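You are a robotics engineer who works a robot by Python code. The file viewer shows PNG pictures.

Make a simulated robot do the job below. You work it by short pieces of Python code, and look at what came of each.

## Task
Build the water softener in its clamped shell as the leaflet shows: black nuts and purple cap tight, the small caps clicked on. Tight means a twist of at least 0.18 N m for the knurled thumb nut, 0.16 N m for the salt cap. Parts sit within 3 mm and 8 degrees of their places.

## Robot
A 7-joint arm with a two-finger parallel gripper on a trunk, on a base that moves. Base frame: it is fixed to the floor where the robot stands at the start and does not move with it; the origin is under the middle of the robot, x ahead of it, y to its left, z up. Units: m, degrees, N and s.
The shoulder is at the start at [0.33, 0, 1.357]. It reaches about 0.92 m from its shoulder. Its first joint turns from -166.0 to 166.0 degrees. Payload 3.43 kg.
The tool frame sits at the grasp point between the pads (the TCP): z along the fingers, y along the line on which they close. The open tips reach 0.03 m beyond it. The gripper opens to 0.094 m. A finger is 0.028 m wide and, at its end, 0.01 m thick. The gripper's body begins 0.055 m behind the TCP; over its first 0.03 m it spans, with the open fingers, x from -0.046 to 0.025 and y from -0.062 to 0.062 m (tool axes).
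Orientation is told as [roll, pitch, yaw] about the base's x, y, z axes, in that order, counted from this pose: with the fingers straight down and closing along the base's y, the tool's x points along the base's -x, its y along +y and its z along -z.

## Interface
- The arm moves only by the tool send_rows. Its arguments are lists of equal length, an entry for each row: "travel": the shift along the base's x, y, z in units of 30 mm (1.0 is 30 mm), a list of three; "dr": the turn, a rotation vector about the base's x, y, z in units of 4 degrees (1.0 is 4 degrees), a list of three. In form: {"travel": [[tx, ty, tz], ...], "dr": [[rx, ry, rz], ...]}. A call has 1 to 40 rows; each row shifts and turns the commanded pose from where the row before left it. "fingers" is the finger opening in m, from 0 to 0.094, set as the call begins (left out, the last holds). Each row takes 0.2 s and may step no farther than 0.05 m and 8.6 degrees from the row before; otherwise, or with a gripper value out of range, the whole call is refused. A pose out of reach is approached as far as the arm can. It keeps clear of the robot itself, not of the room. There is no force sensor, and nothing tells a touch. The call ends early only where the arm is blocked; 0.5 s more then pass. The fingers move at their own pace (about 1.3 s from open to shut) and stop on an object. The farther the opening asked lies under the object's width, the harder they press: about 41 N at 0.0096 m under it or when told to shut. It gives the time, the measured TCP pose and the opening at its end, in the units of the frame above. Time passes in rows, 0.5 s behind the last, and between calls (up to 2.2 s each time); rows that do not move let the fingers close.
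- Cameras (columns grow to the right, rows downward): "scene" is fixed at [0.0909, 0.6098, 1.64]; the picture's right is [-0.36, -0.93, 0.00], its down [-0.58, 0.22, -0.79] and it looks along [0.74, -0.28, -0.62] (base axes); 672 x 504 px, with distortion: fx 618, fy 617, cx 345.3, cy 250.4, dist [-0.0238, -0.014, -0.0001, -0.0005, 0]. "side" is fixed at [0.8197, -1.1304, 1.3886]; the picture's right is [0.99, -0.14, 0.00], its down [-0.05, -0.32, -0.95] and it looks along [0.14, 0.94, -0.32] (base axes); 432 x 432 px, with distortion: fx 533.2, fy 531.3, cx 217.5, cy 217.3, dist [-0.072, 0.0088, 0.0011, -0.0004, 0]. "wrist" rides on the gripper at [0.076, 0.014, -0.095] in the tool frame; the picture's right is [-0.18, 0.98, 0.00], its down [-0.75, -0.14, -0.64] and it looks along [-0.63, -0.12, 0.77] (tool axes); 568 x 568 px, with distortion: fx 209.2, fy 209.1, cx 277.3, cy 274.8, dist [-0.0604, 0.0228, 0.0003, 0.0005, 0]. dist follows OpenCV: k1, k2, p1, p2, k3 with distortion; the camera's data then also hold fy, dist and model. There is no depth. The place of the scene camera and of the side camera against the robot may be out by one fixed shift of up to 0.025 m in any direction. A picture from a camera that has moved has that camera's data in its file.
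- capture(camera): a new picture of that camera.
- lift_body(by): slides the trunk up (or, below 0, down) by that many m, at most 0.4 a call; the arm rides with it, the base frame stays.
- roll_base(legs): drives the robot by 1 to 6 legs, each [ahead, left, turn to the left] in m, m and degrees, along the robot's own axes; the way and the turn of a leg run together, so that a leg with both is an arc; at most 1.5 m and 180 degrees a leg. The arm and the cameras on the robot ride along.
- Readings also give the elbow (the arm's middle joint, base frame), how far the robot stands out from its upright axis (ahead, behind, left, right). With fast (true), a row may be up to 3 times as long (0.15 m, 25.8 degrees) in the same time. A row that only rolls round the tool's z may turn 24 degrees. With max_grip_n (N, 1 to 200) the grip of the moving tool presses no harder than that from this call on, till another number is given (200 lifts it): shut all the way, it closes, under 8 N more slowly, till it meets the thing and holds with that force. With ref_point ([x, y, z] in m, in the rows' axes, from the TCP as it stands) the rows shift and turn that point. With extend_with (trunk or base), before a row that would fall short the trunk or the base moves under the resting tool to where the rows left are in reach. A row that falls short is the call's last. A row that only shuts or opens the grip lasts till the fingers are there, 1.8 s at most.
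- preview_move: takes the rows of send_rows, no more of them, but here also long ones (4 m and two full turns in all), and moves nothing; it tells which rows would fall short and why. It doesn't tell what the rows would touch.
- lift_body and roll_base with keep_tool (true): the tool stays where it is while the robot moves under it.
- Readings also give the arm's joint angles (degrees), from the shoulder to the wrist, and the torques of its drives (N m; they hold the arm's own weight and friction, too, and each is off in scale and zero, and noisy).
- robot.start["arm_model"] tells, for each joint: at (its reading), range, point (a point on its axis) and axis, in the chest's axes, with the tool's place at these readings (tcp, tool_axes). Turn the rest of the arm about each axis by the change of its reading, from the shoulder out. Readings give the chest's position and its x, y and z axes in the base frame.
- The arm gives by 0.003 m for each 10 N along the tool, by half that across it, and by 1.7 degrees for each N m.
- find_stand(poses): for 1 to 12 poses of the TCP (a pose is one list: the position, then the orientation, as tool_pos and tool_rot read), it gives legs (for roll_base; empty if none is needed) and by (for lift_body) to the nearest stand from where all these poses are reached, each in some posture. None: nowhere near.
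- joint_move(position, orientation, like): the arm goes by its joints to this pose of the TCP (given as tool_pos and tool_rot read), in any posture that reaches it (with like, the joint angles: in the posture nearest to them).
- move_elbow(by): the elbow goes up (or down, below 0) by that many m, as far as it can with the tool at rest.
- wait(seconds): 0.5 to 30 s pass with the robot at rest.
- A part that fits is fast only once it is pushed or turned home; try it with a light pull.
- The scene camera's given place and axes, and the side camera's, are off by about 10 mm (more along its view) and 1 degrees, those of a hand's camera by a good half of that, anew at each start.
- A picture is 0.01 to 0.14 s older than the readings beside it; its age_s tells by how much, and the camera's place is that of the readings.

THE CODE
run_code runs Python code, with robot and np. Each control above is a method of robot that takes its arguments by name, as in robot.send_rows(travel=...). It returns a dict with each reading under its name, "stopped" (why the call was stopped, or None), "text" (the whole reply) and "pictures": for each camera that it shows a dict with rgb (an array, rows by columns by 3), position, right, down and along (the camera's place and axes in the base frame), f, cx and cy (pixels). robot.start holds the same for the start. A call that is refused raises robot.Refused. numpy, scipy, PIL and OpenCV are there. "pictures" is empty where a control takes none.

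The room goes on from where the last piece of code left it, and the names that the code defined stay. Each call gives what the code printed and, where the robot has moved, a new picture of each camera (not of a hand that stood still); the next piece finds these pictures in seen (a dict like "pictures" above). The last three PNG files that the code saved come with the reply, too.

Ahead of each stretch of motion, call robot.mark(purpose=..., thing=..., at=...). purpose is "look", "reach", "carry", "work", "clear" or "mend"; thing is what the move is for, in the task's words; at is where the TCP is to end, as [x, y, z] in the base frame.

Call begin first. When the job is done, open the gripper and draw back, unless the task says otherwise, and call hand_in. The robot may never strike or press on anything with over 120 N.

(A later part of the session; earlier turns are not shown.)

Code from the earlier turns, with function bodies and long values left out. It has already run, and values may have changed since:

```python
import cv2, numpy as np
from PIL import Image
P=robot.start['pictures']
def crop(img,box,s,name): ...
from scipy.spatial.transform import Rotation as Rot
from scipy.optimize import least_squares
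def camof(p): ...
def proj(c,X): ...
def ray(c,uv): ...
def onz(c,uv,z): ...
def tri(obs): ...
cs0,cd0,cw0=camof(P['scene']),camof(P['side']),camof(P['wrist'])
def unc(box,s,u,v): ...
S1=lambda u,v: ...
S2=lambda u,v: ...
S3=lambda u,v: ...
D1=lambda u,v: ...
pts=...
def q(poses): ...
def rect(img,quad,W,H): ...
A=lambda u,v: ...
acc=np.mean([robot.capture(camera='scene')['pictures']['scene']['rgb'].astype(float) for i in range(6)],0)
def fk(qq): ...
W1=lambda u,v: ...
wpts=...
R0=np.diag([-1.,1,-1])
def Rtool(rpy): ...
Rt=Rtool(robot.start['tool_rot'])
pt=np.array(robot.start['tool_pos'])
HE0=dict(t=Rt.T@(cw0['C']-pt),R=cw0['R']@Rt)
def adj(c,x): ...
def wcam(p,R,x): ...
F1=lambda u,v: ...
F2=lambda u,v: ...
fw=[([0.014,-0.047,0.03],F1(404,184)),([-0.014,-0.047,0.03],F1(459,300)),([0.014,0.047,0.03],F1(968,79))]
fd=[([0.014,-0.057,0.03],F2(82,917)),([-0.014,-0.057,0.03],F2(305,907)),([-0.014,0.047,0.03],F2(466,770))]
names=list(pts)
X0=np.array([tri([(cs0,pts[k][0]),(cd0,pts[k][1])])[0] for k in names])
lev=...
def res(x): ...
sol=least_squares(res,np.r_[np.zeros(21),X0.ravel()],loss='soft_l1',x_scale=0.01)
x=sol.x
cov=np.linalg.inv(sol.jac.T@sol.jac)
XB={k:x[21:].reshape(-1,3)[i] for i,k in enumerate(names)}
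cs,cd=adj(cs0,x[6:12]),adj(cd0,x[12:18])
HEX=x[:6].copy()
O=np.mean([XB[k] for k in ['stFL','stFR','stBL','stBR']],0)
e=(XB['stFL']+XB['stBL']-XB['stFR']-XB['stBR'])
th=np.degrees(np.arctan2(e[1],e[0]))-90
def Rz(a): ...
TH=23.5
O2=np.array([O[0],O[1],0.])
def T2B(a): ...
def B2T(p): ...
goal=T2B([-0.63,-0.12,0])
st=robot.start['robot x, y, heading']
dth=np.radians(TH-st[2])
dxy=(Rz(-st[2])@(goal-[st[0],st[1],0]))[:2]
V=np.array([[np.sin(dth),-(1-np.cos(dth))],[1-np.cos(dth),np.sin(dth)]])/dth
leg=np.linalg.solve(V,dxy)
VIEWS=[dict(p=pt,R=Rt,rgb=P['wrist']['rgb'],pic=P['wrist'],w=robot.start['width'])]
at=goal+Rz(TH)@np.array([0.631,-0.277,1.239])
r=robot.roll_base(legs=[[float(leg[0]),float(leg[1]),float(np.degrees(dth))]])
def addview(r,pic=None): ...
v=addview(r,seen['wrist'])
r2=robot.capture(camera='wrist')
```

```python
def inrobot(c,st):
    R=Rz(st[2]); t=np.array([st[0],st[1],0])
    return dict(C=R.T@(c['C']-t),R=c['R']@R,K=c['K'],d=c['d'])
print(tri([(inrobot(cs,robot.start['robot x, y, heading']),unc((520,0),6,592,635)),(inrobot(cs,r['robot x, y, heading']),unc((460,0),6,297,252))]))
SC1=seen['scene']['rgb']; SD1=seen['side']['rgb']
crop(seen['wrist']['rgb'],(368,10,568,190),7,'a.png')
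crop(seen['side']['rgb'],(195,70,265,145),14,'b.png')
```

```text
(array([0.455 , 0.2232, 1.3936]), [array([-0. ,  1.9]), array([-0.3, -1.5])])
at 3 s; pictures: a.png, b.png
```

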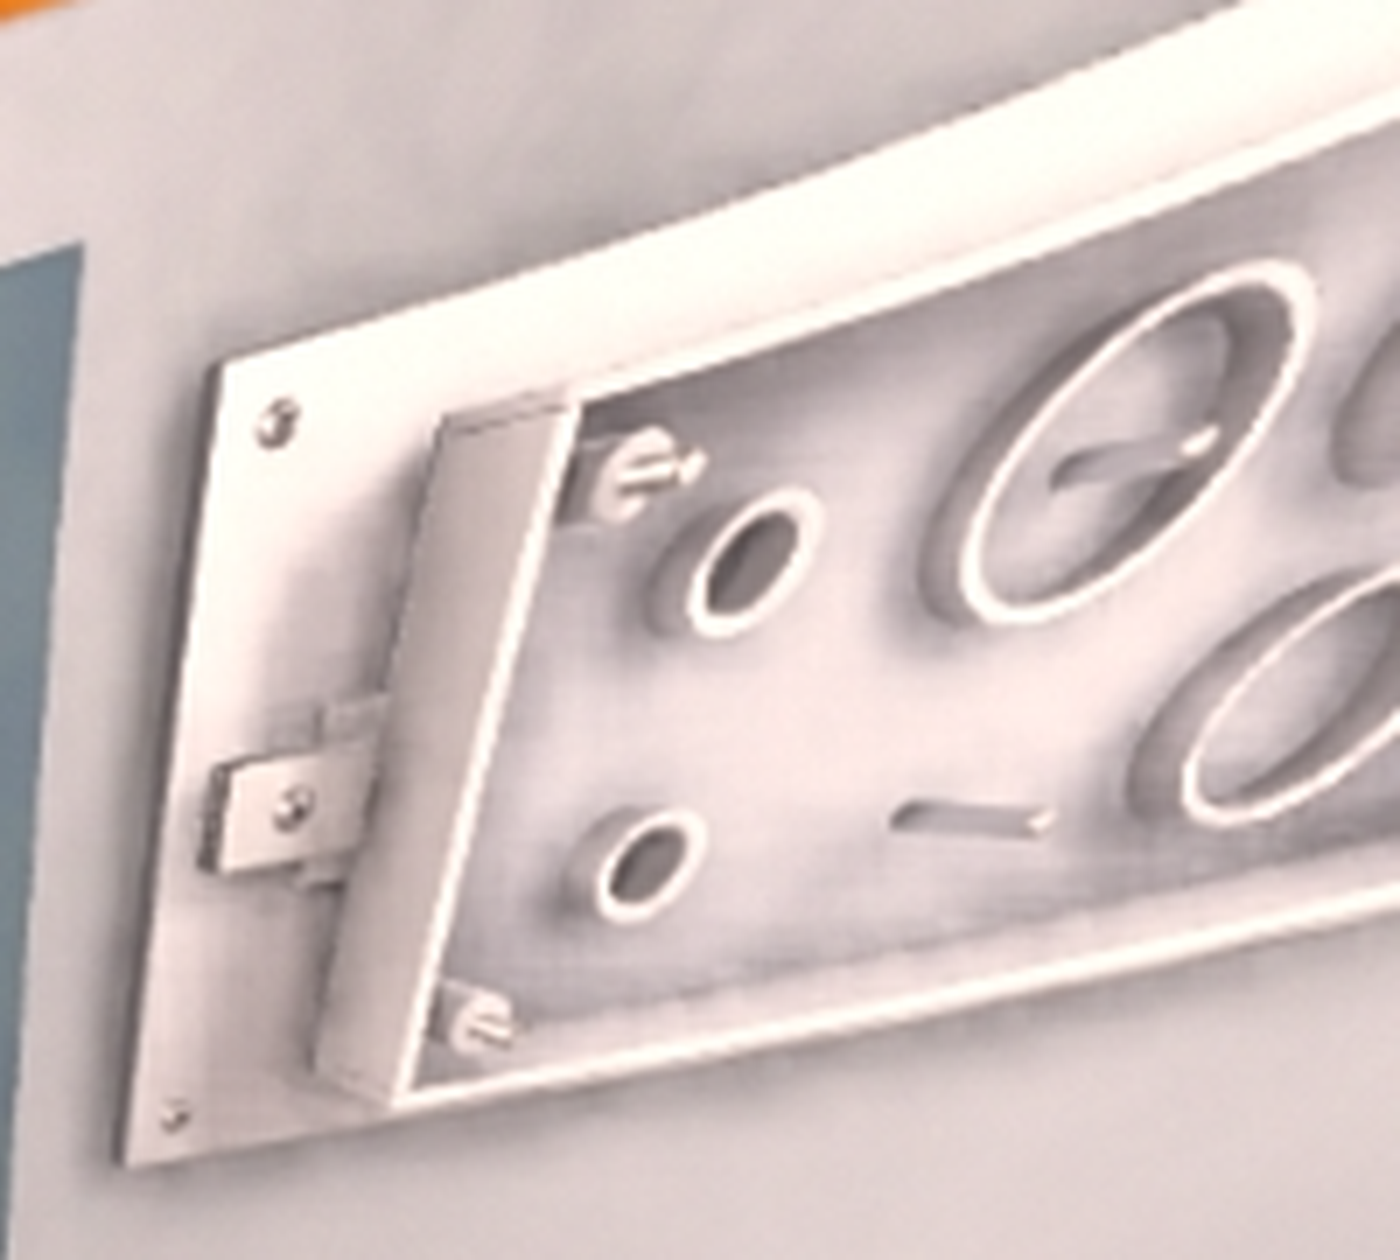

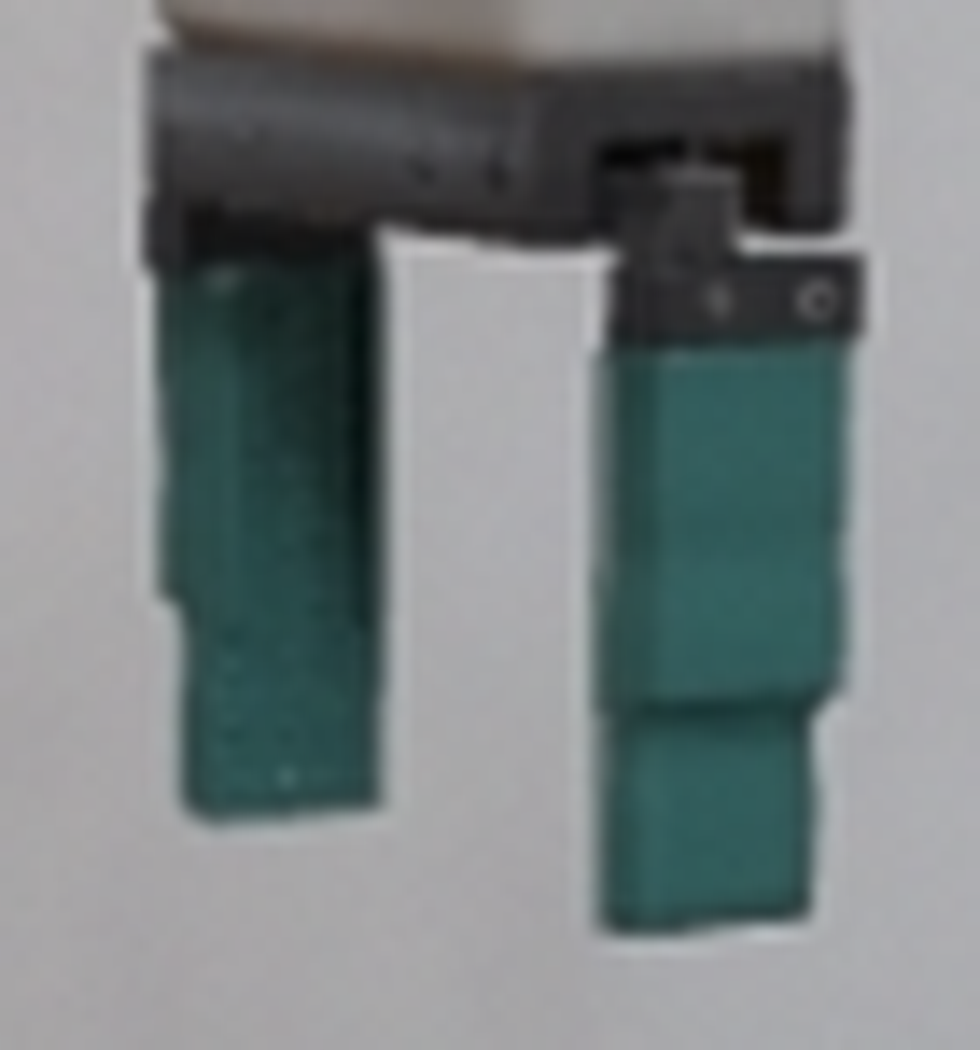

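```python
from scipy.ndimage import map_coordinates, gaussian_filter
from scipy.sparse import lil_matrix
HT=np.array([0.076,0.0145,-0.095])
def viewpose(v):
    c=camof(v['pic']); R=c['R'].T@HE0['R']
    return c['C']-R@HE0['t'],R
for v in VIEWS:
    v['p2'],v['R']=viewpose(v); v['dx']=np.zeros(6)
def vcam(v,he=None,dx=None):
    he=HEX if he is None else he; dx=v['dx'] if dx is None else dx
    return wcam(v['p2']+dx[:3],Rot.from_rotvec(dx[3:]).as_matrix()@v['R'],he)
def circ(c,r,n=72,ax=None):
    a=np.linspace(0,2*np.pi,n,endpoint=False); return np.asarray(c)+r*np.c_[np.cos(a),np.sin(a),0*a]
def samp(img,uv):
    sh=uv.shape[:-1]; u=uv.reshape(-1,2)
    return np.stack([map_coordinates(img[...,k].astype(float),[u[:,1],u[:,0]],order=3,mode='nearest') for k in range(3)],-1).reshape(*sh,3)
def sampf(img,uv):
    u=uv.astype(np.float32)
    return cv2.remap(np.asarray(img,np.float32),u[...,0],u[...,1],cv2.INTER_CUBIC,borderMode=cv2.BORDER_REPLICATE)
def edgepts(img,uv,nrm,rng,mode):
    s=np.arange(-rng-1,rng+1.001,0.125)
    pr=sampf(img,uv[:,None,:]+s[None,:,None]*nrm[:,None,:])
    pr=gaussian_filter(pr,(0,2.5,0))
    g=np.gradient(pr,s,axis=1); L=pr.mean(2)
    if mode=='edge': sc=np.linalg.norm(g,axis=2)
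    elif mode=='up': sc=g.mean(2)
    elif mode=='down': sc=-g.mean(2)
    elif mode=='ridge': sc=-np.gradient(np.gradient(gaussian_filter(L,(0,5)),s,axis=1),s,axis=1)
    sc=sc*np.exp(-0.5*(s/(1.2*rng))**2); sc[:,:8]=-1e9; sc[:,-8:]=-1e9
    i=sc.argmax(1); ok=(i>8)&(i<len(s)-9)
    return uv+s[i][:,None]*nrm,sc[np.arange(len(i)),i]*ok
def inimg(uv,img): return (uv[:,0]>3)&(uv[:,1]>3)&(uv[:,0]<img.shape[1]-4)&(uv[:,1]<img.shape[0]-4)
def fitcirc(cam,img,c,r,mode='edge',rngs=(3,2,1.5),fixr=False,mask=None,n=72):
    c=np.array(c,float)
    for rng in rngs:
        X=circ(c,r,n); uv=proj(cam,X); t=np.roll(uv,-1,0)-np.roll(uv,1,0); nr=np.c_[t[:,1],-t[:,0]]; nr/=np.linalg.norm(nr,axis=1,keepdims=True)
        nr*=np.sign(((uv-uv.mean(0))*nr).sum(1))[:,None]
        e,sc=edgepts(img,uv,nr,rng,mode); ok=(sc>0.15*np.percentile(sc,75))&(sc>0)&inimg(uv,img)
        if mask is not None: ok&=mask(uv,X)
        if ok.sum()<n*0.3: return None
        def f(x): return ((proj(cam,circ([x[0],x[1],c[2]],r if fixr else x[2],n))-e)*nr).sum(1)[ok]
        s=least_squares(f,[c[0],c[1],r],loss='cauchy',f_scale=0.3,x_scale=1e-3)
        c[:2]=s.x[:2]; r=r if fixr else s.x[2]
    return dict(c=c,r=r,uv=proj(cam,c)[0],inl=float((np.abs(s.fun)<0.5).sum()/n),e=e[ok])
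def tiles(items,name,size=260,cols=6):
    ims=[]
    for lab,img,ctr,half,curves in items:
        s=size/(2*half); M=np.array([[s,0,size/2-s*ctr[0]],[0,s,size/2-s*ctr[1]]])
        im=cv2.warpAffine(np.asarray(img,np.uint8),M,(size,size),flags=cv2.INTER_CUBIC)
        for k,cu in enumerate(curves):
            for u in np.atleast_2d(cu)@M[:,:2].T+M[:,2]: cv2.circle(im,(int(round(u[0]*16)),int(round(u[1]*16))),16,[(255,0,0),(0,255,0),(0,80,255),(255,0,255)][k%4],-1,cv2.LINE_AA,4)
        cv2.putText(im,lab,(3,14),0,0.45,(255,255,0),1,cv2.LINE_AA); ims.append(im)
    cols=min(cols,len(ims))
    while len(ims)%cols: ims.append(ims[0]*0)
    Image.fromarray(np.vstack([np.hstack(ims[i:i+cols]) for i in range(0,len(ims),cols)])).save(name)
OBS={}
for k,(a,b) in pts.items(): OBS[('scene',k)]=(a,0.5); OBS[('side',k)]=(b,0.5)
for k,a in wpts.items(): OBS[(0,k)]=(a,0.5)
C1=lambda u,v:unc((190,30),5,u,v); C2=lambda u,v:unc((368,10),7,u,v)
for k,a in dict(matD=C1(950,72),matC=C1(37,326),matB=C1(292,1092),nut1=C1(752,316),gr1=C1(576,357),red=C1(162,489),nut2=C1(271,478),amb1=C1(451,534),teal2=C1(735,502),grey1=C1(634,677),amb2=C1(256,709),coil1=C1(754,737),imp=C1(511,783),nut4=C1(637,807),nut3=C1(376,848),grey2=C1(279,869),teal1=C1(738,920),yel=C1(537,953),blue=C1(622,984),coil2=C1(408,990),gr2=C1(313,1014),
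   shBR=C2(388,1110),stFR=C2(690,464),stBR=C2(516,1030),pin=C2(1046,822),sockF=C2(755,562),sockB=C2(651,865),ipin=C2(1202,440),plFR=C2(220,367),scFR=C2(280,422),scBR=C2(176,1114)).items(): OBS[(1,k)]=(a,0.5)
for k,a in dict(sockF=S2(975,396),sockB=S2(826,308),ipin=S2(821,481),ringI=S2(817,516),ringF=S2(660,631),scFR=S2(1293,360),scFL=S2(522,966),scBL=S2(134,672)).items(): OBS[('scene',k)]=(a,0.5)
for k,a in dict(sockF=W1(985,402),sockB=W1(992,497),ipin=W1(1199,321),scFR=W1(710,419),scBR=W1(766,636)).items(): OBS[(0,k)]=(a,0.5)
for k,a in dict(scFR=D1(440,496),scBR=D1(720,431),scFL=D1(192,285),ringF=D1(338,297)).items(): OBS[('side',k)]=(a,0.6)
G1=lambda u,v:unc((195,70),14,u,v)
TOOLOBS=[('side',0,t,uv,1.0) for t,uv in fd]+[('side',1,[-0.014,-0.057,0.03],G1(812,920),0.7),('side',1,[0.014,-0.047,0.03],G1(598,930),0.7),('side',1,[-0.014,0.047,0.03],G1(382,808),0.7)]
FINGOBS=[(t,uv,1.0) for t,uv in fw]
lev=[['matA','matB','matC','matD'],['shFL','shFR','shBR','shBL'],['stFL','stFR','stBL','stBR'],['nut1','nut2','nut3','nut4'],['gr1','gr2'],['teal1','teal2'],['lidFL','lidBL'],['plFR','plFL'],['sockF','sockB'],['ringB','ringF'],['scFR','scFL','scBR','scBL'],['amb1','amb2'],['coil1','coil2'],['grey1','grey2'],['post1','post2'],['red','blue']]
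FX=dict(scene=x[6:12].copy(),side=x[12:18].copy(),sh=x[18:21].copy())
def getcam(k):
    return adj(cs0,FX['scene']) if k=='scene' else adj(cd0,FX['side']) if k=='side' else vcam(VIEWS[k])
SIGP,SIGR=0.0007,0.0025
def BA(verbose=True):
    global HEX,cs,cd,COV
    nm=sorted({k[1] for k in OBS}); vs=sorted({k[0] for k in OBS if not isinstance(k[0],str)})
    for n in nm:
        if n not in XB:
            ob=[(getcam(k[0]),o[0]) for k,o in OBS.items() if k[1]==n]
            XB[n]=tri(ob)[0] if len(ob)>1 else onz(ob[0][0],ob[0][1],0.89)[0]
    ix={n:i for i,n in enumerate(nm)}; Xp=np.array([XB[n] for n in nm]); nv=len(vs)
    by={}
    for (ck,n),(uv,s) in OBS.items(): by.setdefault(ck,[]).append((ix[n],uv,s,n))
    by={k:(np.array([a[0] for a in L]),np.array([a[1] for a in L]),np.array([a[2] for a in L]),[a[3] for a in L]) for k,L in by.items()}
    lv=[[ix[n] for n in g if n in ix] for g in lev]; lv=[g for g in lv if len(g)>1]
    o=21+6*nv
    def camres(ck,x):
        X=x[o:].reshape(-1,3); i,uv,s,_=by[ck]
        c=adj(cs0,x[6:12]) if ck=='scene' else adj(cd0,x[12:18]) if ck=='side' else vcam(VIEWS[ck],x[:6],x[21+6*vs.index(ck):27+6*vs.index(ck)])
        return ((proj(c,X[i])-uv)/s[:,None])
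    def pri(x):
        w,s,d,sh=x[:6],x[6:12],x[12:18],x[18:21]; X=x[o:].reshape(-1,3)
        r=[w[:3]/0.004,w[3:]/0.008,(s[:3]-sh)/0.008,s[3:]/0.014,(d[:3]-sh)/0.008,d[3:]/0.014,sh/0.013]
        r.append((x[21:o].reshape(-1,6)/([SIGP]*3+[SIGR]*3)).ravel()); r.append(((X-Xp)/0.02).ravel())
        for g in lv: r.append((X[g,2]-X[g,2].mean())/0.0003)
        c=wcam(np.zeros(3),np.eye(3),w)
        for t,uv,sg in FINGOBS: r.append((proj(c,t)[0]-uv)/sg)
        for ck,vi,t,uv,sg in TOOLOBS:
            c=adj(cs0,s) if ck=='scene' else adj(cd0,d); r.append((proj(c,VIEWS[vi]['p2']+VIEWS[vi]['R']@t)[0]-uv)/sg)
        return np.concatenate(r)
    x=np.r_[HEX,FX['scene'],FX['side'],FX['sh'],np.concatenate([VIEWS[k]['dx'] for k in vs]),Xp.ravel()]
    h=1e-6
    for it in range(6):
        r0=pri(x); J=np.zeros((len(r0),len(x)))
        if it==0:
            for j in range(len(x)):
                y=x.copy(); y[j]+=h; J[:,j]=(pri(y)-r0)/h
            Jp=J
        H=Jp.T@Jp; g=Jp.T@r0
        for ck in by:
            r0=camres(ck,x); i=by[ck][0]; n=len(i); J=np.zeros((n,2,len(x)))
            cols=list(range(6,12)) if ck=='scene' else list(range(12,18)) if ck=='side' else list(range(6))+list(range(21+6*vs.index(ck),27+6*vs.index(ck)))
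            for j in cols:
                y=x.copy(); y[j]+=h; J[:,:,j]=(camres(ck,y)-r0)/h
            for a in range(3):
                y=x.copy(); y[o+a::3]+=h; J[np.arange(n),:,o+3*i+a]=(camres(ck,y)-r0)/h
            w=1/np.sqrt(1+(r0**2).sum(1)/(4 if it>0 else 100))
            J=(J*w[:,None,None]).reshape(2*n,-1); H+=J.T@J; g+=J.T@(r0*w[:,None]).ravel()
        x=x-np.linalg.solve(H,g)
    HEX=x[:6].copy(); FX.update(scene=x[6:12].copy(),side=x[12:18].copy(),sh=x[18:21].copy()); cs,cd=getcam('scene'),getcam('side')
    for j,k in enumerate(vs): VIEWS[k]['dx']=x[21+6*j:27+6*j].copy()
    for n in nm: XB[n]=x[o+3*ix[n]:o+3*ix[n]+3].copy()
    COV=np.linalg.inv(H); sd=np.sqrt(np.diag(COV))
    if verbose:
        print('HE',HEX*1000,'sd',sd[:6]*1000)
        for ck in by:
            if not isinstance(ck,str) and ck<vs[-1]-verbose*3: continue
            e=camres(ck,x)*by[ck][2][:,None]; en=np.linalg.norm(e,axis=1)
            print(ck,len(e),'med %.2f'%np.median(en),[(by[ck][3][j],round(float(en[j]),1)) for j in np.where(en>1.2)[0]],'' if isinstance(ck,str) else np.round(VIEWS[ck]['dx']*1000,1))
BA()
for k in sorted(XB): print(k,B2T(XB[k]))
```

```text
HE [-0.9968 -3.7983 -1.7828  0.7358 -7.4035  5.482 ] sd [0.6692 0.6813 0.8711 3.0376 2.7268 2.9758]
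scene 48 med 0.16 [] 
side 44 med 0.24 [] 
0 21 med 0.27 [('shBR', 1.6)] [ 0.2 -0.2  0.1 -0.8 -1.9 -0.6]
1 31 med 0.20 [] [-0.5  0.2  0.5  0.4  1.9 -0.1]
amb1 [-0.0247 -0.398   0.8962]
amb2 [ 0.0191 -0.4845  0.8961]
blue [ 0.1775 -0.351   0.8753]
coil1 [ 0.0697 -0.2892  0.8861]
coil2 [ 0.1566 -0.453   0.886 ]
gr1 [-0.0664 -0.3473  0.889 ]
gr2 [ 0.1578 -0.4993  0.889 ]
grey1 [ 0.0408 -0.3347  0.8746]
grey2 [ 0.0901 -0.4983  0.8746]
imp [ 0.0676 -0.3898  0.8925]
ipin [-0.0265 -0.0011  0.9006]
lidBL [0.094  0.5071 0.8745]
lidFL [-0.0469  0.5076  0.8745]
matA [ 0.2162 -0.2225  0.8594]
matB [ 0.2159 -0.5311  0.8594]
matC [-0.1125 -0.5304  0.8594]
matD [-0.1127 -0.2212  0.8594]
neck [0.0221 0.4318 0.8938]
nut1 [-0.0662 -0.2861  0.8749]
nut2 [-0.0531 -0.4596  0.8749]
nut3 [ 0.0894 -0.4537  0.8749]
nut4 [ 0.0938 -0.3376  0.8749]
pin [ 0.0353 -0.0016  0.9127]
plFL [-0.086   0.186   0.8682]
plFR [-0.0864 -0.1913  0.8682]
post1 [0.0517 0.2953 0.9127]
post2 [-0.0065  0.2956  0.9128]
purple [0.3664 0.4178 0.8749]
red [-0.0579 -0.4997  0.8753]
ringB [0.0308 0.0688 0.8886]
ringF [-0.0267  0.0685  0.8885]
ringI [-0.0282  0.0017  0.8896]
scBL [0.0776 0.1738 0.8713]
scBR [ 0.0768 -0.1777  0.8714]
scFL [-0.0738  0.1744  0.8713]
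scFR [-0.0743 -0.1768  0.8713]
shBL [0.0701 0.1371 0.9162]
shBR [ 0.0708 -0.141   0.9162]
shFL [-0.0658  0.1363  0.9161]
shFR [-0.066  -0.1402  0.9161]
sockB [ 0.0307 -0.0736  0.8902]
sockF [-0.0274 -0.0733  0.8902]
stBL [0.0463 0.1211 0.9327]
stBR [ 0.0535 -0.1232  0.9327]
stFL [-0.0416  0.1204  0.9327]
stFR [-0.0502 -0.1231  0.9327]
teal1 [ 0.1496 -0.2976  0.8891]
teal2 [-0.0144 -0.2957  0.8891]
yel [ 0.1486 -0.39    0.8862]
at 3 s; pictures: none, as the robot has not moved
```

```python
RAD=dict(amb1=.016,amb2=.016,teal1=.0185,teal2=.0185,yel=.014,imp=.006,gr1=.007,gr2=.007,coil1=.013,coil2=.013,nut1=.0135,nut2=.0135,nut3=.0135,nut4=.0135,grey1=.0085,grey2=.0085,red=.0105,blue=.0105,sockF=.0105,sockB=.0105,ringI=.025,ringB=.023,ringF=.023,neck=.022,purple=.026)
MODE={k:'edge' for k in RAD}
for k in ['teal1','teal2','sockF','sockB','ringI','ringB','ringF','neck']: MODE[k]='ridge'
for ck,img in [(1,VIEWS[1]['rgb']),('scene',acc)]:
    it=[]; c=getcam(ck)
    for k in RAD:
        uv=proj(c,XB[k])
        if not inimg(uv,img)[0]: continue
        f=fitcirc(c,img,XB[k],RAD[k],MODE[k],rngs=(2,1.5,1))
        if f is None: continue
        print(ck,k,'r %.1f'%(f['r']*1000),np.round((f['c']-XB[k])*1000,1),'%.2f'%f['inl'])
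        it.append((k,img,uv[0],max(14,np.ptp(f['e'],axis=0).max()*0.8),[f['e'][::2]]))
    tiles(it,f't{ck}.png')
# heights of feet along vertical lines
def foot(c,uv,X):
    d=ray(c,uv)[0]; t=((X[:2]-c['C'][:2])@d[:2])/(d[:2]@d[:2]); return c['C']+t*d
print('pin foot',B2T(foot(cs,S2(657,444),XB['pin'])),B2T(foot(getcam(1),C2(905,817),XB['pin'])),B2T(foot(cs,S2(818,545),XB['ipin'])),B2T(foot(getcam(1),C2(1062,475),XB['ipin'])))
print('boss top',B2T(foot(cs,S2(348,517),XB['stBL'])),B2T(foot(cs,S2(580,677),XB['stFL'])),B2T(foot(getcam(1),C2(636,472),XB['stFR'])))
```

```text
1 amb1 r 15.6 [0.3 0.5 0. ] 1.00
1 amb2 r 15.5 [ 0.8 -0.4  0. ] 1.00
1 teal1 r 17.7 [0.3 0.1 0. ] 1.00
1 teal2 r 17.9 [0.5 0.3 0. ] 1.00
1 yel r 14.4 [1.2 0.7 0. ] 0.99
1 imp r 3.0 [0.5 0.5 0. ] 1.00
1 gr1 r 6.7 [0.5 0.4 0. ] 1.00
1 gr2 r 7.3 [ 0.6 -0.2  0. ] 1.00
1 coil1 r 13.8 [0.8 0.9 0. ] 0.97
1 coil2 r 13.9 [1.4 0.4 0. ] 0.90
1 nut1 r 12.0 [0.5 0.1 0. ] 1.00
1 nut2 r 13.1 [ 1.  -0.7  0. ] 0.81
1 nut3 r 14.5 [-1.  1.  0.] 0.96
1 nut4 r 14.4 [-1.5 -0.5  0. ] 0.97
1 grey1 r 8.5 [0.2 0.4 0. ] 1.00
1 grey2 r 8.5 [ 0.9 -0.2  0. ] 1.00
1 red r 9.7 [ 0.4 -0.5  0. ] 0.99
1 blue r 10.0 [-0.2  0.1  0. ] 1.00
1 sockF r 9.8 [ 0.6 -0.5  0. ] 1.00
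1 sockB r 10.0 [ 0.3 -0.3  0. ] 1.00
1 ringI r 23.4 [ 3.9 -4.8  0. ] 0.96
1 ringB r 20.9 [ 0.5 -1.3  0. ] 0.61
scene amb1 r 15.2 [-1.9  0.9  0. ] 1.00
scene amb2 r 15.3 [-1.3  0.5  0. ] 0.97
scene teal1 r 17.9 [-1.6  1.2  0. ] 1.00
scene teal2 r 17.8 [-1.5  0.8  0. ] 1.00
scene yel r 14.2 [ 0.2 -0.1  0. ] 1.00
scene imp r 6.7 [ 0.  -0.5  0. ] 0.75
scene gr1 r 7.6 [-0.2 -0.1  0. ] 1.00
scene gr2 r 7.8 [-0.7  0.2  0. ] 0.90
scene coil1 r 13.8 [ 0.5 -0.5  0. ] 0.83
scene coil2 r 13.7 [ 1.  -0.2  0. ] 0.85
scene nut1 r 13.2 [-1.   0.6  0. ] 0.90
scene nut2 r 13.4 [-1.7  0.   0. ] 0.90
scene nut3 r 13.5 [-1.1  0.8  0. ] 0.90
scene nut4 r 13.2 [-1.4  0.5  0. ] 0.89
scene grey1 r 8.6 [-0.1 -0.4  0. ] 1.00
scene grey2 r 8.4 [-0.7 -1.2  0. ] 0.89
scene red r 10.0 [-1.2  0.3  0. ] 0.89
scene blue r 9.9 [-0.6 -0.5  0. ] 1.00
scene sockF r 10.5 [0.1 0.1 0. ] 1.00
scene sockB r 10.3 [-0.3  0.1  0. ] 1.00
scene ringI r 23.5 [ 0.7 -0.6  0. ] 0.97
scene ringB r 21.0 [-0.  -0.5  0. ] 1.00
scene ringF r 21.1 [-0.6 -0.3  0. ] 0.94
scene neck r 19.7 [0.1 0.1 0. ] 1.00
scene purple r 26.4 [0.2 0.9 0. ] 0.96
pin foot [ 0.0356 -0.0014  0.8757] [ 0.0362 -0.0018  0.875 ] [-0.0273 -0.0016  0.8753] [-0.0252 -0.0012  0.873 ]
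boss top [0.0455 0.1202 0.9174] [-0.0421  0.12    0.9166] [-0.0506 -0.1231  0.9171]
at 3 s; pictures: t1.png, tscene.png
```

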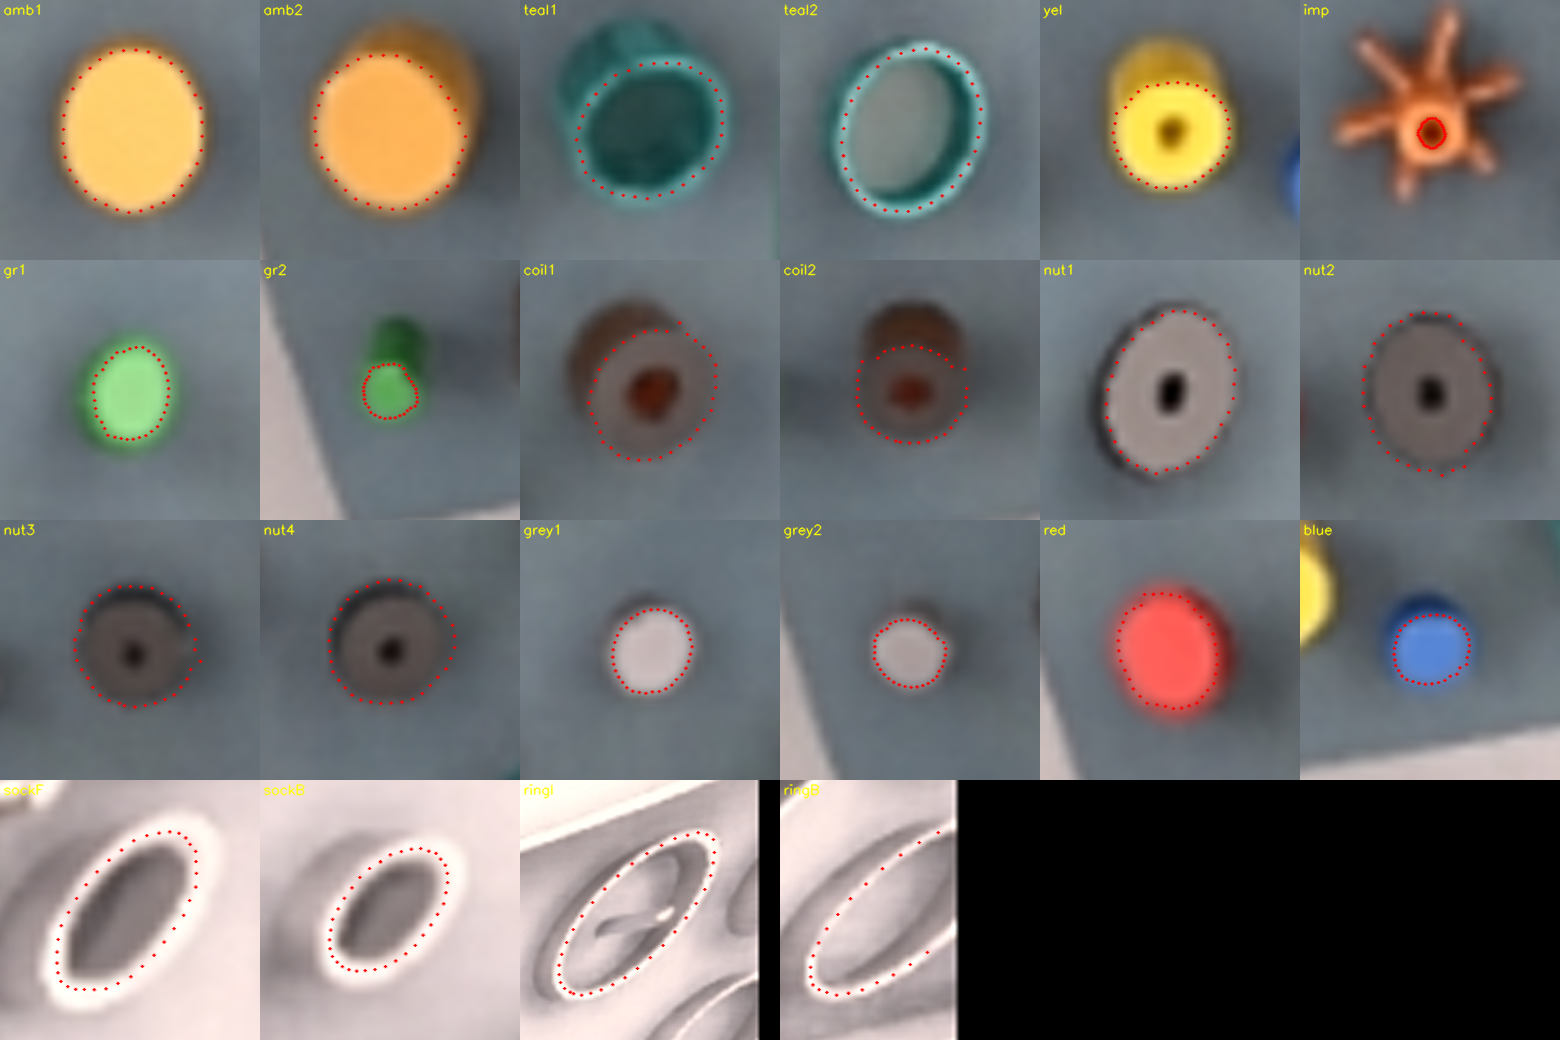

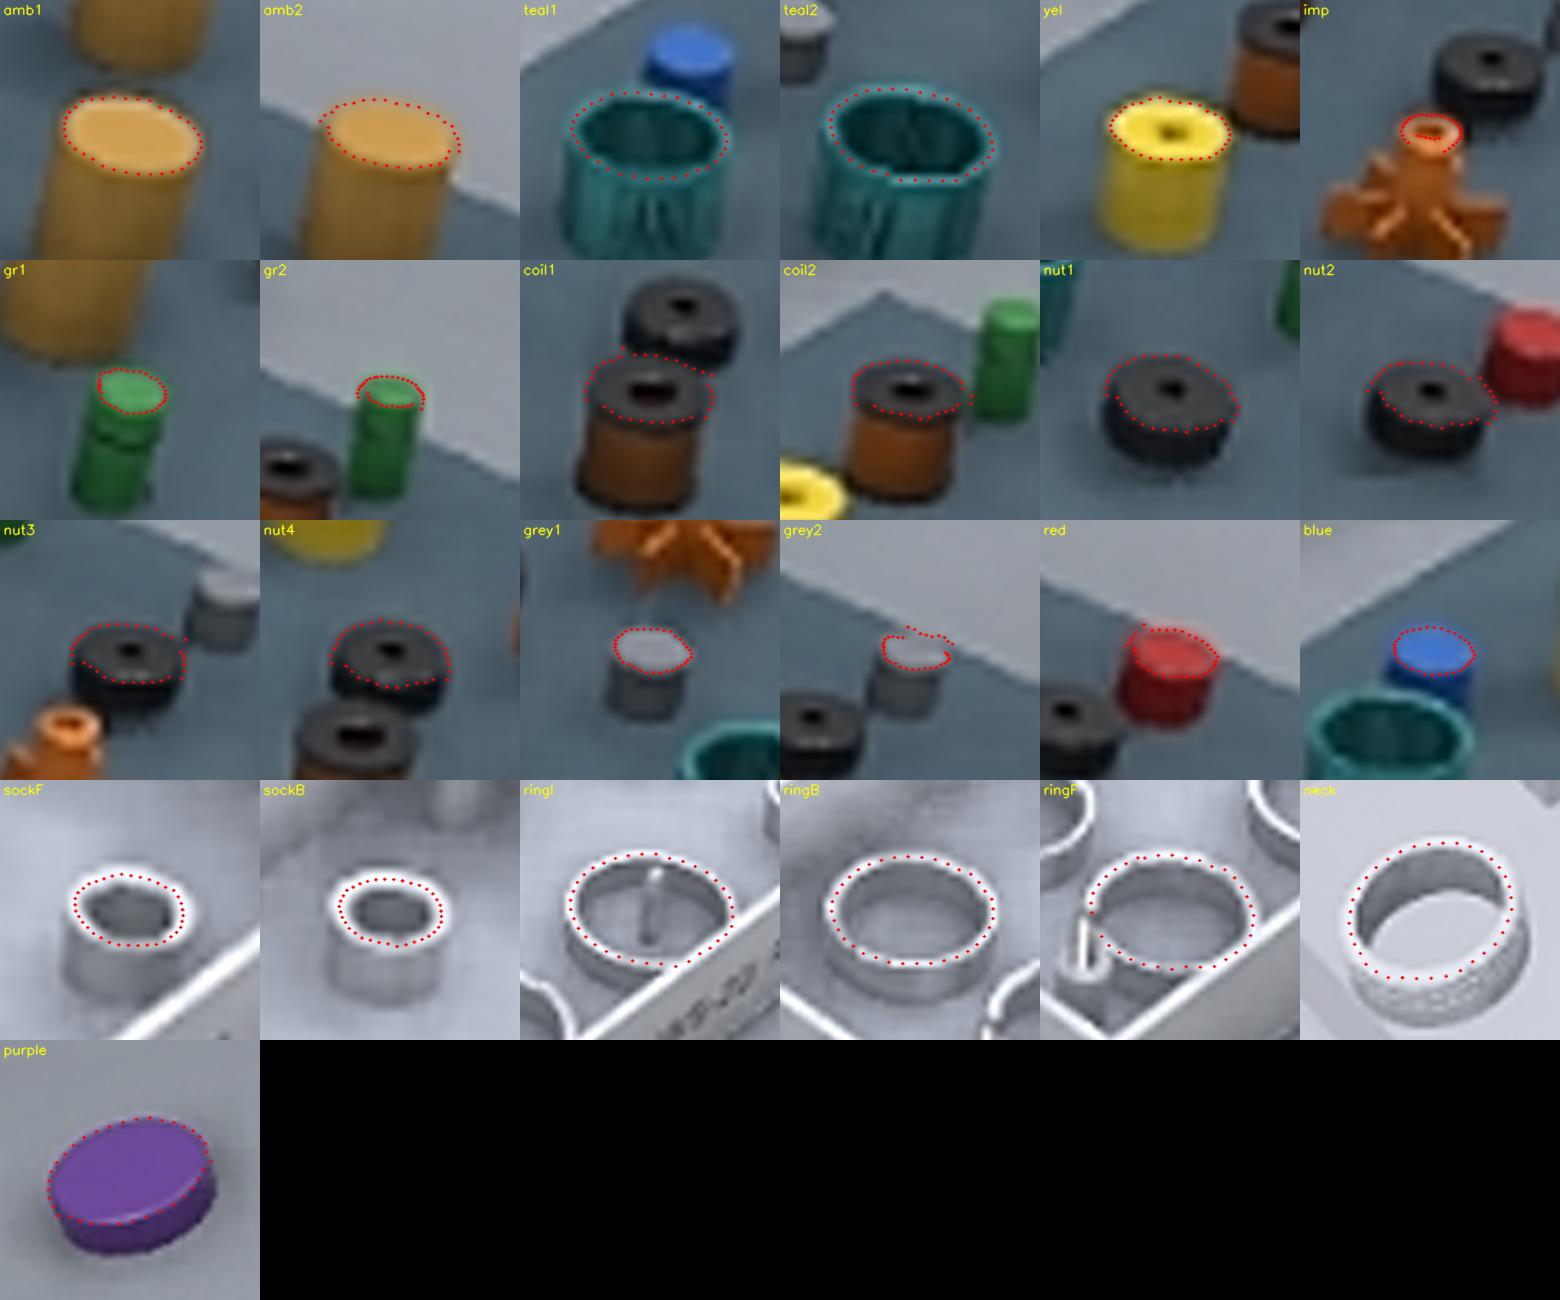

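```python
del OBS[('scene','ringI')]
XB['ringI']=np.r_[XB['ipin'][:2],0.8865]
LOG=[]
def curve(W,rad=0.04):
    W=[np.asarray(w,float) for w in W]; out=[W[0]]
    for i in range(1,len(W)-1):
        a,b=W[i-1]-W[i],W[i+1]-W[i]; la,lb=np.linalg.norm(a),np.linalg.norm(b)
        rr=rad[i-1] if np.ndim(rad) else rad
        A=W[i]+a/la*min(rr,la*(0.5 if i>1 else 0.8)); B=W[i]+b/lb*min(rr,lb*(0.5 if i<len(W)-2 else 0.8))
        for t in np.linspace(0,1,15): out.append((1-t)**2*A+2*t*(1-t)*W[i]+t*t*B)
    out.append(W[-1]); return np.array(out)
def rows(W,drot=(0,0,0),v=0.22,acc=0.45,rad=0.04,span=(0.0,1.0),nmin=2):
    Cv=curve(W,rad); s=np.r_[0,np.cumsum(np.linalg.norm(np.diff(Cv,axis=0),axis=1))]; L=s[-1]
    drot=np.asarray(drot,float)
    T=L/v+v/acc if L>v*v/acc else 2*np.sqrt(L/acc)
    n=max(nmin,int(np.ceil(T/0.2)))
    while True:
        t=np.linspace(0,1,n+1); fa=min(0.5,(v/acc)/max(T,1e-6))
        tt=np.linspace(0,1,1001); vel=np.minimum(1,np.minimum(tt,1-tt)/fa); u=np.r_[0,np.cumsum((vel[1:]+vel[:-1])/2)]; u=np.interp(t,tt,u/u[-1])
        Pp=np.stack([np.interp(u*L,s,Cv[:,k]) for k in range(3)],1)
        w=np.clip((t-span[0])/(span[1]-span[0]),0,1); w=0.5*w+0.5*(w*w*(3-2*w))
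        tr=np.diff(Pp,axis=0); dr=np.diff(w)[:,None]*drot
        if np.linalg.norm(tr,axis=1).max()<0.049 and np.linalg.norm(dr,axis=1).max()<8.4: break
        n+=1
    return (tr/0.03).tolist(),(dr/4).tolist()
CUR=dict(p=None,R=None)
def setcur(v=None):
    v=v or VIEWS[-1]; CUR['p']=v['p2']+v['dx'][:3]; CUR['R']=Rot.from_rotvec(v['dx'][3:]).as_matrix()@v['R']
def show(r):
    print('t',r['clock'],'T',B2T(r['tool_pos']),'rot',r['tool_rot'],'w',r['width'],'q',r['joint angles'],'tq',r['joint torques'],'stop',r['stopped'])
def send(tr,dr,**kw):
    global LAST
    r=robot.send_rows(travel=tr,dr=dr,**kw); LAST=r
    CUR['p']=CUR['p']+np.sum(tr,0)*0.03
    for d in dr: CUR['R']=Rot.from_rotvec(np.radians(np.array(d)*4)).as_matrix()@CUR['R']
    LOG.append(dict(r={k:v for k,v in r.items() if k!='pictures'},p=CUR['p'].copy(),R=CUR['R'].copy(),kw=kw))
    show(r); print('   read-cmd mm',np.round((np.array(r['tool_pos'])-CUR['p'])*1000,1))
    if r['stopped']: print(r['text'])
    return r
def plan(W,yaw=None,Rg=None,**k):
    if yaw is not None: Rg=Rtool([0,0,yaw])
    d=np.zeros(3) if Rg is None else np.degrees(Rot.from_matrix(Rg@CUR['R'].T).as_rotvec())
    return rows([CUR['p']]+list(W),d,**k)
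def move(W,yaw=None,Rg=None,fingers=None,grip=None,**k):
    tr,dr=plan(W,yaw,Rg,**k); kw={}
    if fingers is not None: kw['fingers']=fingers
    if grip is not None: kw['max_grip_n']=grip
    return send(tr,dr,**kw)
def mark(p,t,at): robot.mark(purpose=p,thing=t,at=[float(x) for x in at])
def snap():
    v=addview(LAST); v['p2'],v['R']=viewpose(v); v['dx']=np.zeros(6); v['cmd']=(CUR['p'].copy(),CUR['R'].copy())
    print('view',len(VIEWS)-1,'cam-cmd mm',np.round((v['p2']-CUR['p'])*1000,1),'rot',np.round(Rot.from_matrix(v['R']@R0).as_euler('xyz',degrees=True),2)); return v
Z=np.array([0,0,1.])
setcur(VIEWS[1])
tgt=XB['teal2']+Z*0.06
tr,dr=plan([tgt+Z*0.06,tgt],yaw=TH); print(len(tr),robot.preview_move(travel=tr,dr=dr)['text'])
mark('reach','teal basket',XB['teal2']+Z*0.018)
r=move([tgt+Z*0.06,tgt],yaw=TH,fingers=0.058,rad=0.08); v=snap()
```

```text
10 every row is in reach
t 5.0 T [-0.0155 -0.2961  0.9504] rot [0.0, 0.1, 23.3] w 0.0578 q [-29.6, 74.3, 113.5, 115.7, -65.1, -76.8, -92.4] tq [-0.12, 11.47, -12.82, 3.07, -1.18, -0.09, -0.01] stop None
   read-cmd mm [-0.9 -0.8  1.3]
view 2 cam-cmd mm [-1.9 -0.1  0.7] rot [-0.09  0.18 23.53]
at 5 s; pictures: scene, wrist, side
```

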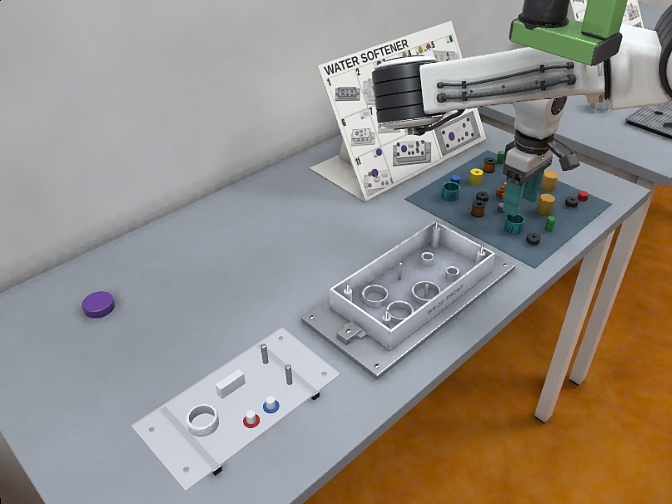

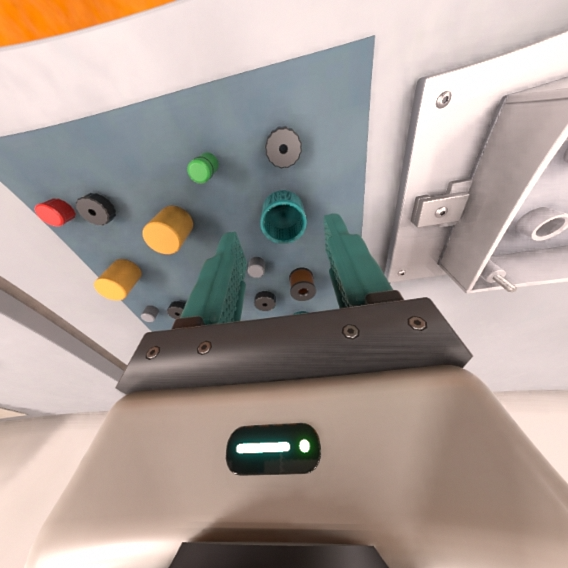

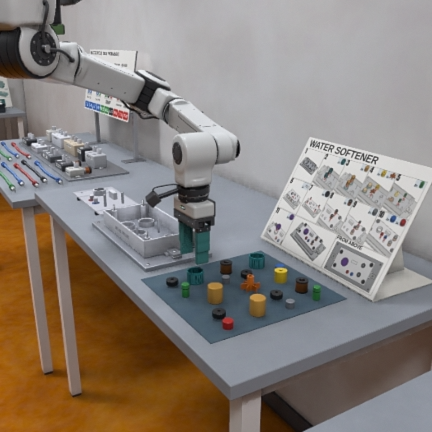

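```python
def gmask(w,grow=3):
    m=np.zeros((568,568),np.uint8)
    cv2.fillPoly(m,[np.int32([[0,567],[115,390],[133,332],[433,295],[474,356],[567,540],[567,567]])],1)
    c=wcam(np.zeros(3),np.eye(3),HEX)
    for s in (-1,1):
        for (z0,z1,t,xx) in [(0.03,0.0,0.0105,0.0145),(0.005,-0.05,0.018,0.015)]:
            X=[[a*xx,s*(w/2+b),z] for a in(-1,1) for b in(0,t) for z in(z0,z1)]
            cv2.fillConvexPoly(m,cv2.convexHull(np.int32(np.round(proj(c,X)))),1)
    return cv2.dilate(m,np.ones((grow,grow),np.uint8))
FEAT={k:(RAD[k],MODE[k]) for k in RAD}
FEAT.update(amb1=(.0155,'edge'),amb2=(.0155,'edge'),teal1=(.0178,'ridge'),teal2=(.0178,'ridge'),yel=(.0142,'edge'),imp=(.003,'up'),gr1=(.007,'edge'),gr2=(.007,'edge'),
  coil1=(.0055,'up'),coil2=(.0055,'up'),red=(.0098,'edge'),blue=(.0098,'edge'),sockF=(.0085,'up'),sockB=(.0085,'up'),ringI=(.0235,'ridge'),ringB=(.021,'ridge'),ringF=(.021,'ridge'),neck=(.0197,'ridge'))
for k in range(1,5): FEAT['nut%d'%k]=(.003,'up')
GONE=set(); PEND={}
def auto(vi=None,only=None,rngs=(4,2.5,1.5),extra=None,name='t.png',maxd=0.45):
    vi=len(VIEWS)-1 if vi is None else vi
    v=VIEWS[vi]; c=vcam(v); img=v['rgb']; m=gmask(v['w']); it=[]; PEND.clear()
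    if extra is not None: m=m|extra
    mk=lambda uv,X: m[np.clip(uv[:,1].round().astype(int),0,567),np.clip(uv[:,0].round().astype(int),0,567)]==0
    for k,(rr,mode) in FEAT.items():
        if k in GONE or k not in XB or (only and k not in only): continue
        d=XB[k]-c['C']
        if d@c['R'][2]<0.45*np.linalg.norm(d) or np.linalg.norm(d)>maxd: continue
        X=circ(XB[k],rr); uv=proj(c,X); ok=inimg(uv,img)&mk(uv,X)
        if ok.mean()<0.55: continue
        pr=np.ptp(uv,axis=0).min()/2
        f=fitcirc(c,img,XB[k],rr,mode,rngs=[min(g,max(1.5,pr*0.9)) for g in rngs],mask=mk)
        if f is None: continue
        PEND[k]=(vi,f); u0=proj(c,XB[k])[0]
        print('%s r%.1f d%s i%.2f;'%(k,f['r']*1000,np.round(((f['c']-XB[k])@Rz(TH))[:2]*1000,1),f['inl']),end=' ')
        it.append((k,img,u0,max(12,np.ptp(uv,axis=0).max()*0.75),[f['e'][::2]]))
    print()
    if it: tiles(it,name,size=220,cols=7)
def accept(skip=(),only=None,s=0.3,mininl=0.5):
    for k,(vi,f) in PEND.items():
        if k in skip or (only and k not in only) or f['inl']<mininl: continue
        OBS[(vi,k)]=(f['uv'],s)
def grid(img,box,s,name,marks=None):
    im=np.array(crop(img,box,s,name))
    if marks is not None:
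        for k,u in marks.items():
            for w in np.atleast_2d(u):
                p=(w+0.5-box[:2])*s; cv2.circle(im,(int(p[0]),int(p[1])),2,(255,0,0),-1)
    Image.fromarray(im).save(name)
auto(1); accept(only=['amb1','amb2','teal1','teal2','imp','gr1','grey1','grey2','sockF','sockB','ringI','nut1','nut2','nut3','nut4'],s=0.25)
auto(2)
grid(v['rgb'],(200,130,400,330),6,'a.png')
grid(v['rgb'],(355,20,568,310),4,'b.png')
```

```text
amb1 r15.6 d[0.5 0.3] i1.00; 
amb1 r15.4 d[1.1 1.6] i0.82; amb2 r15.6 d[1.7 0.6] i1.00; teal2 r17.9 d[1.3 1.7] i0.74; gr1 r7.2 d[0.5 1.2] i0.83; coil1 r4.8 d[1.  2.1] i0.93; nut1 r3.1 d[1.2 1.6] i1.00; nut2 r3.0 d[ 1.5 -0.1] i1.00; nut4 r2.7 d[1.8 1.2] i1.00; grey1 r8.6 d[1.4 0.9] i0.79; grey2 r8.9 d[ 2.6 -0.2] i0.90; red r10.6 d[ 1.3 -0.2] i0.89; sockB r8.4 d[0.2 0.6] i0.92;
at 5 s; pictures: t.png, a.png, b.png
```

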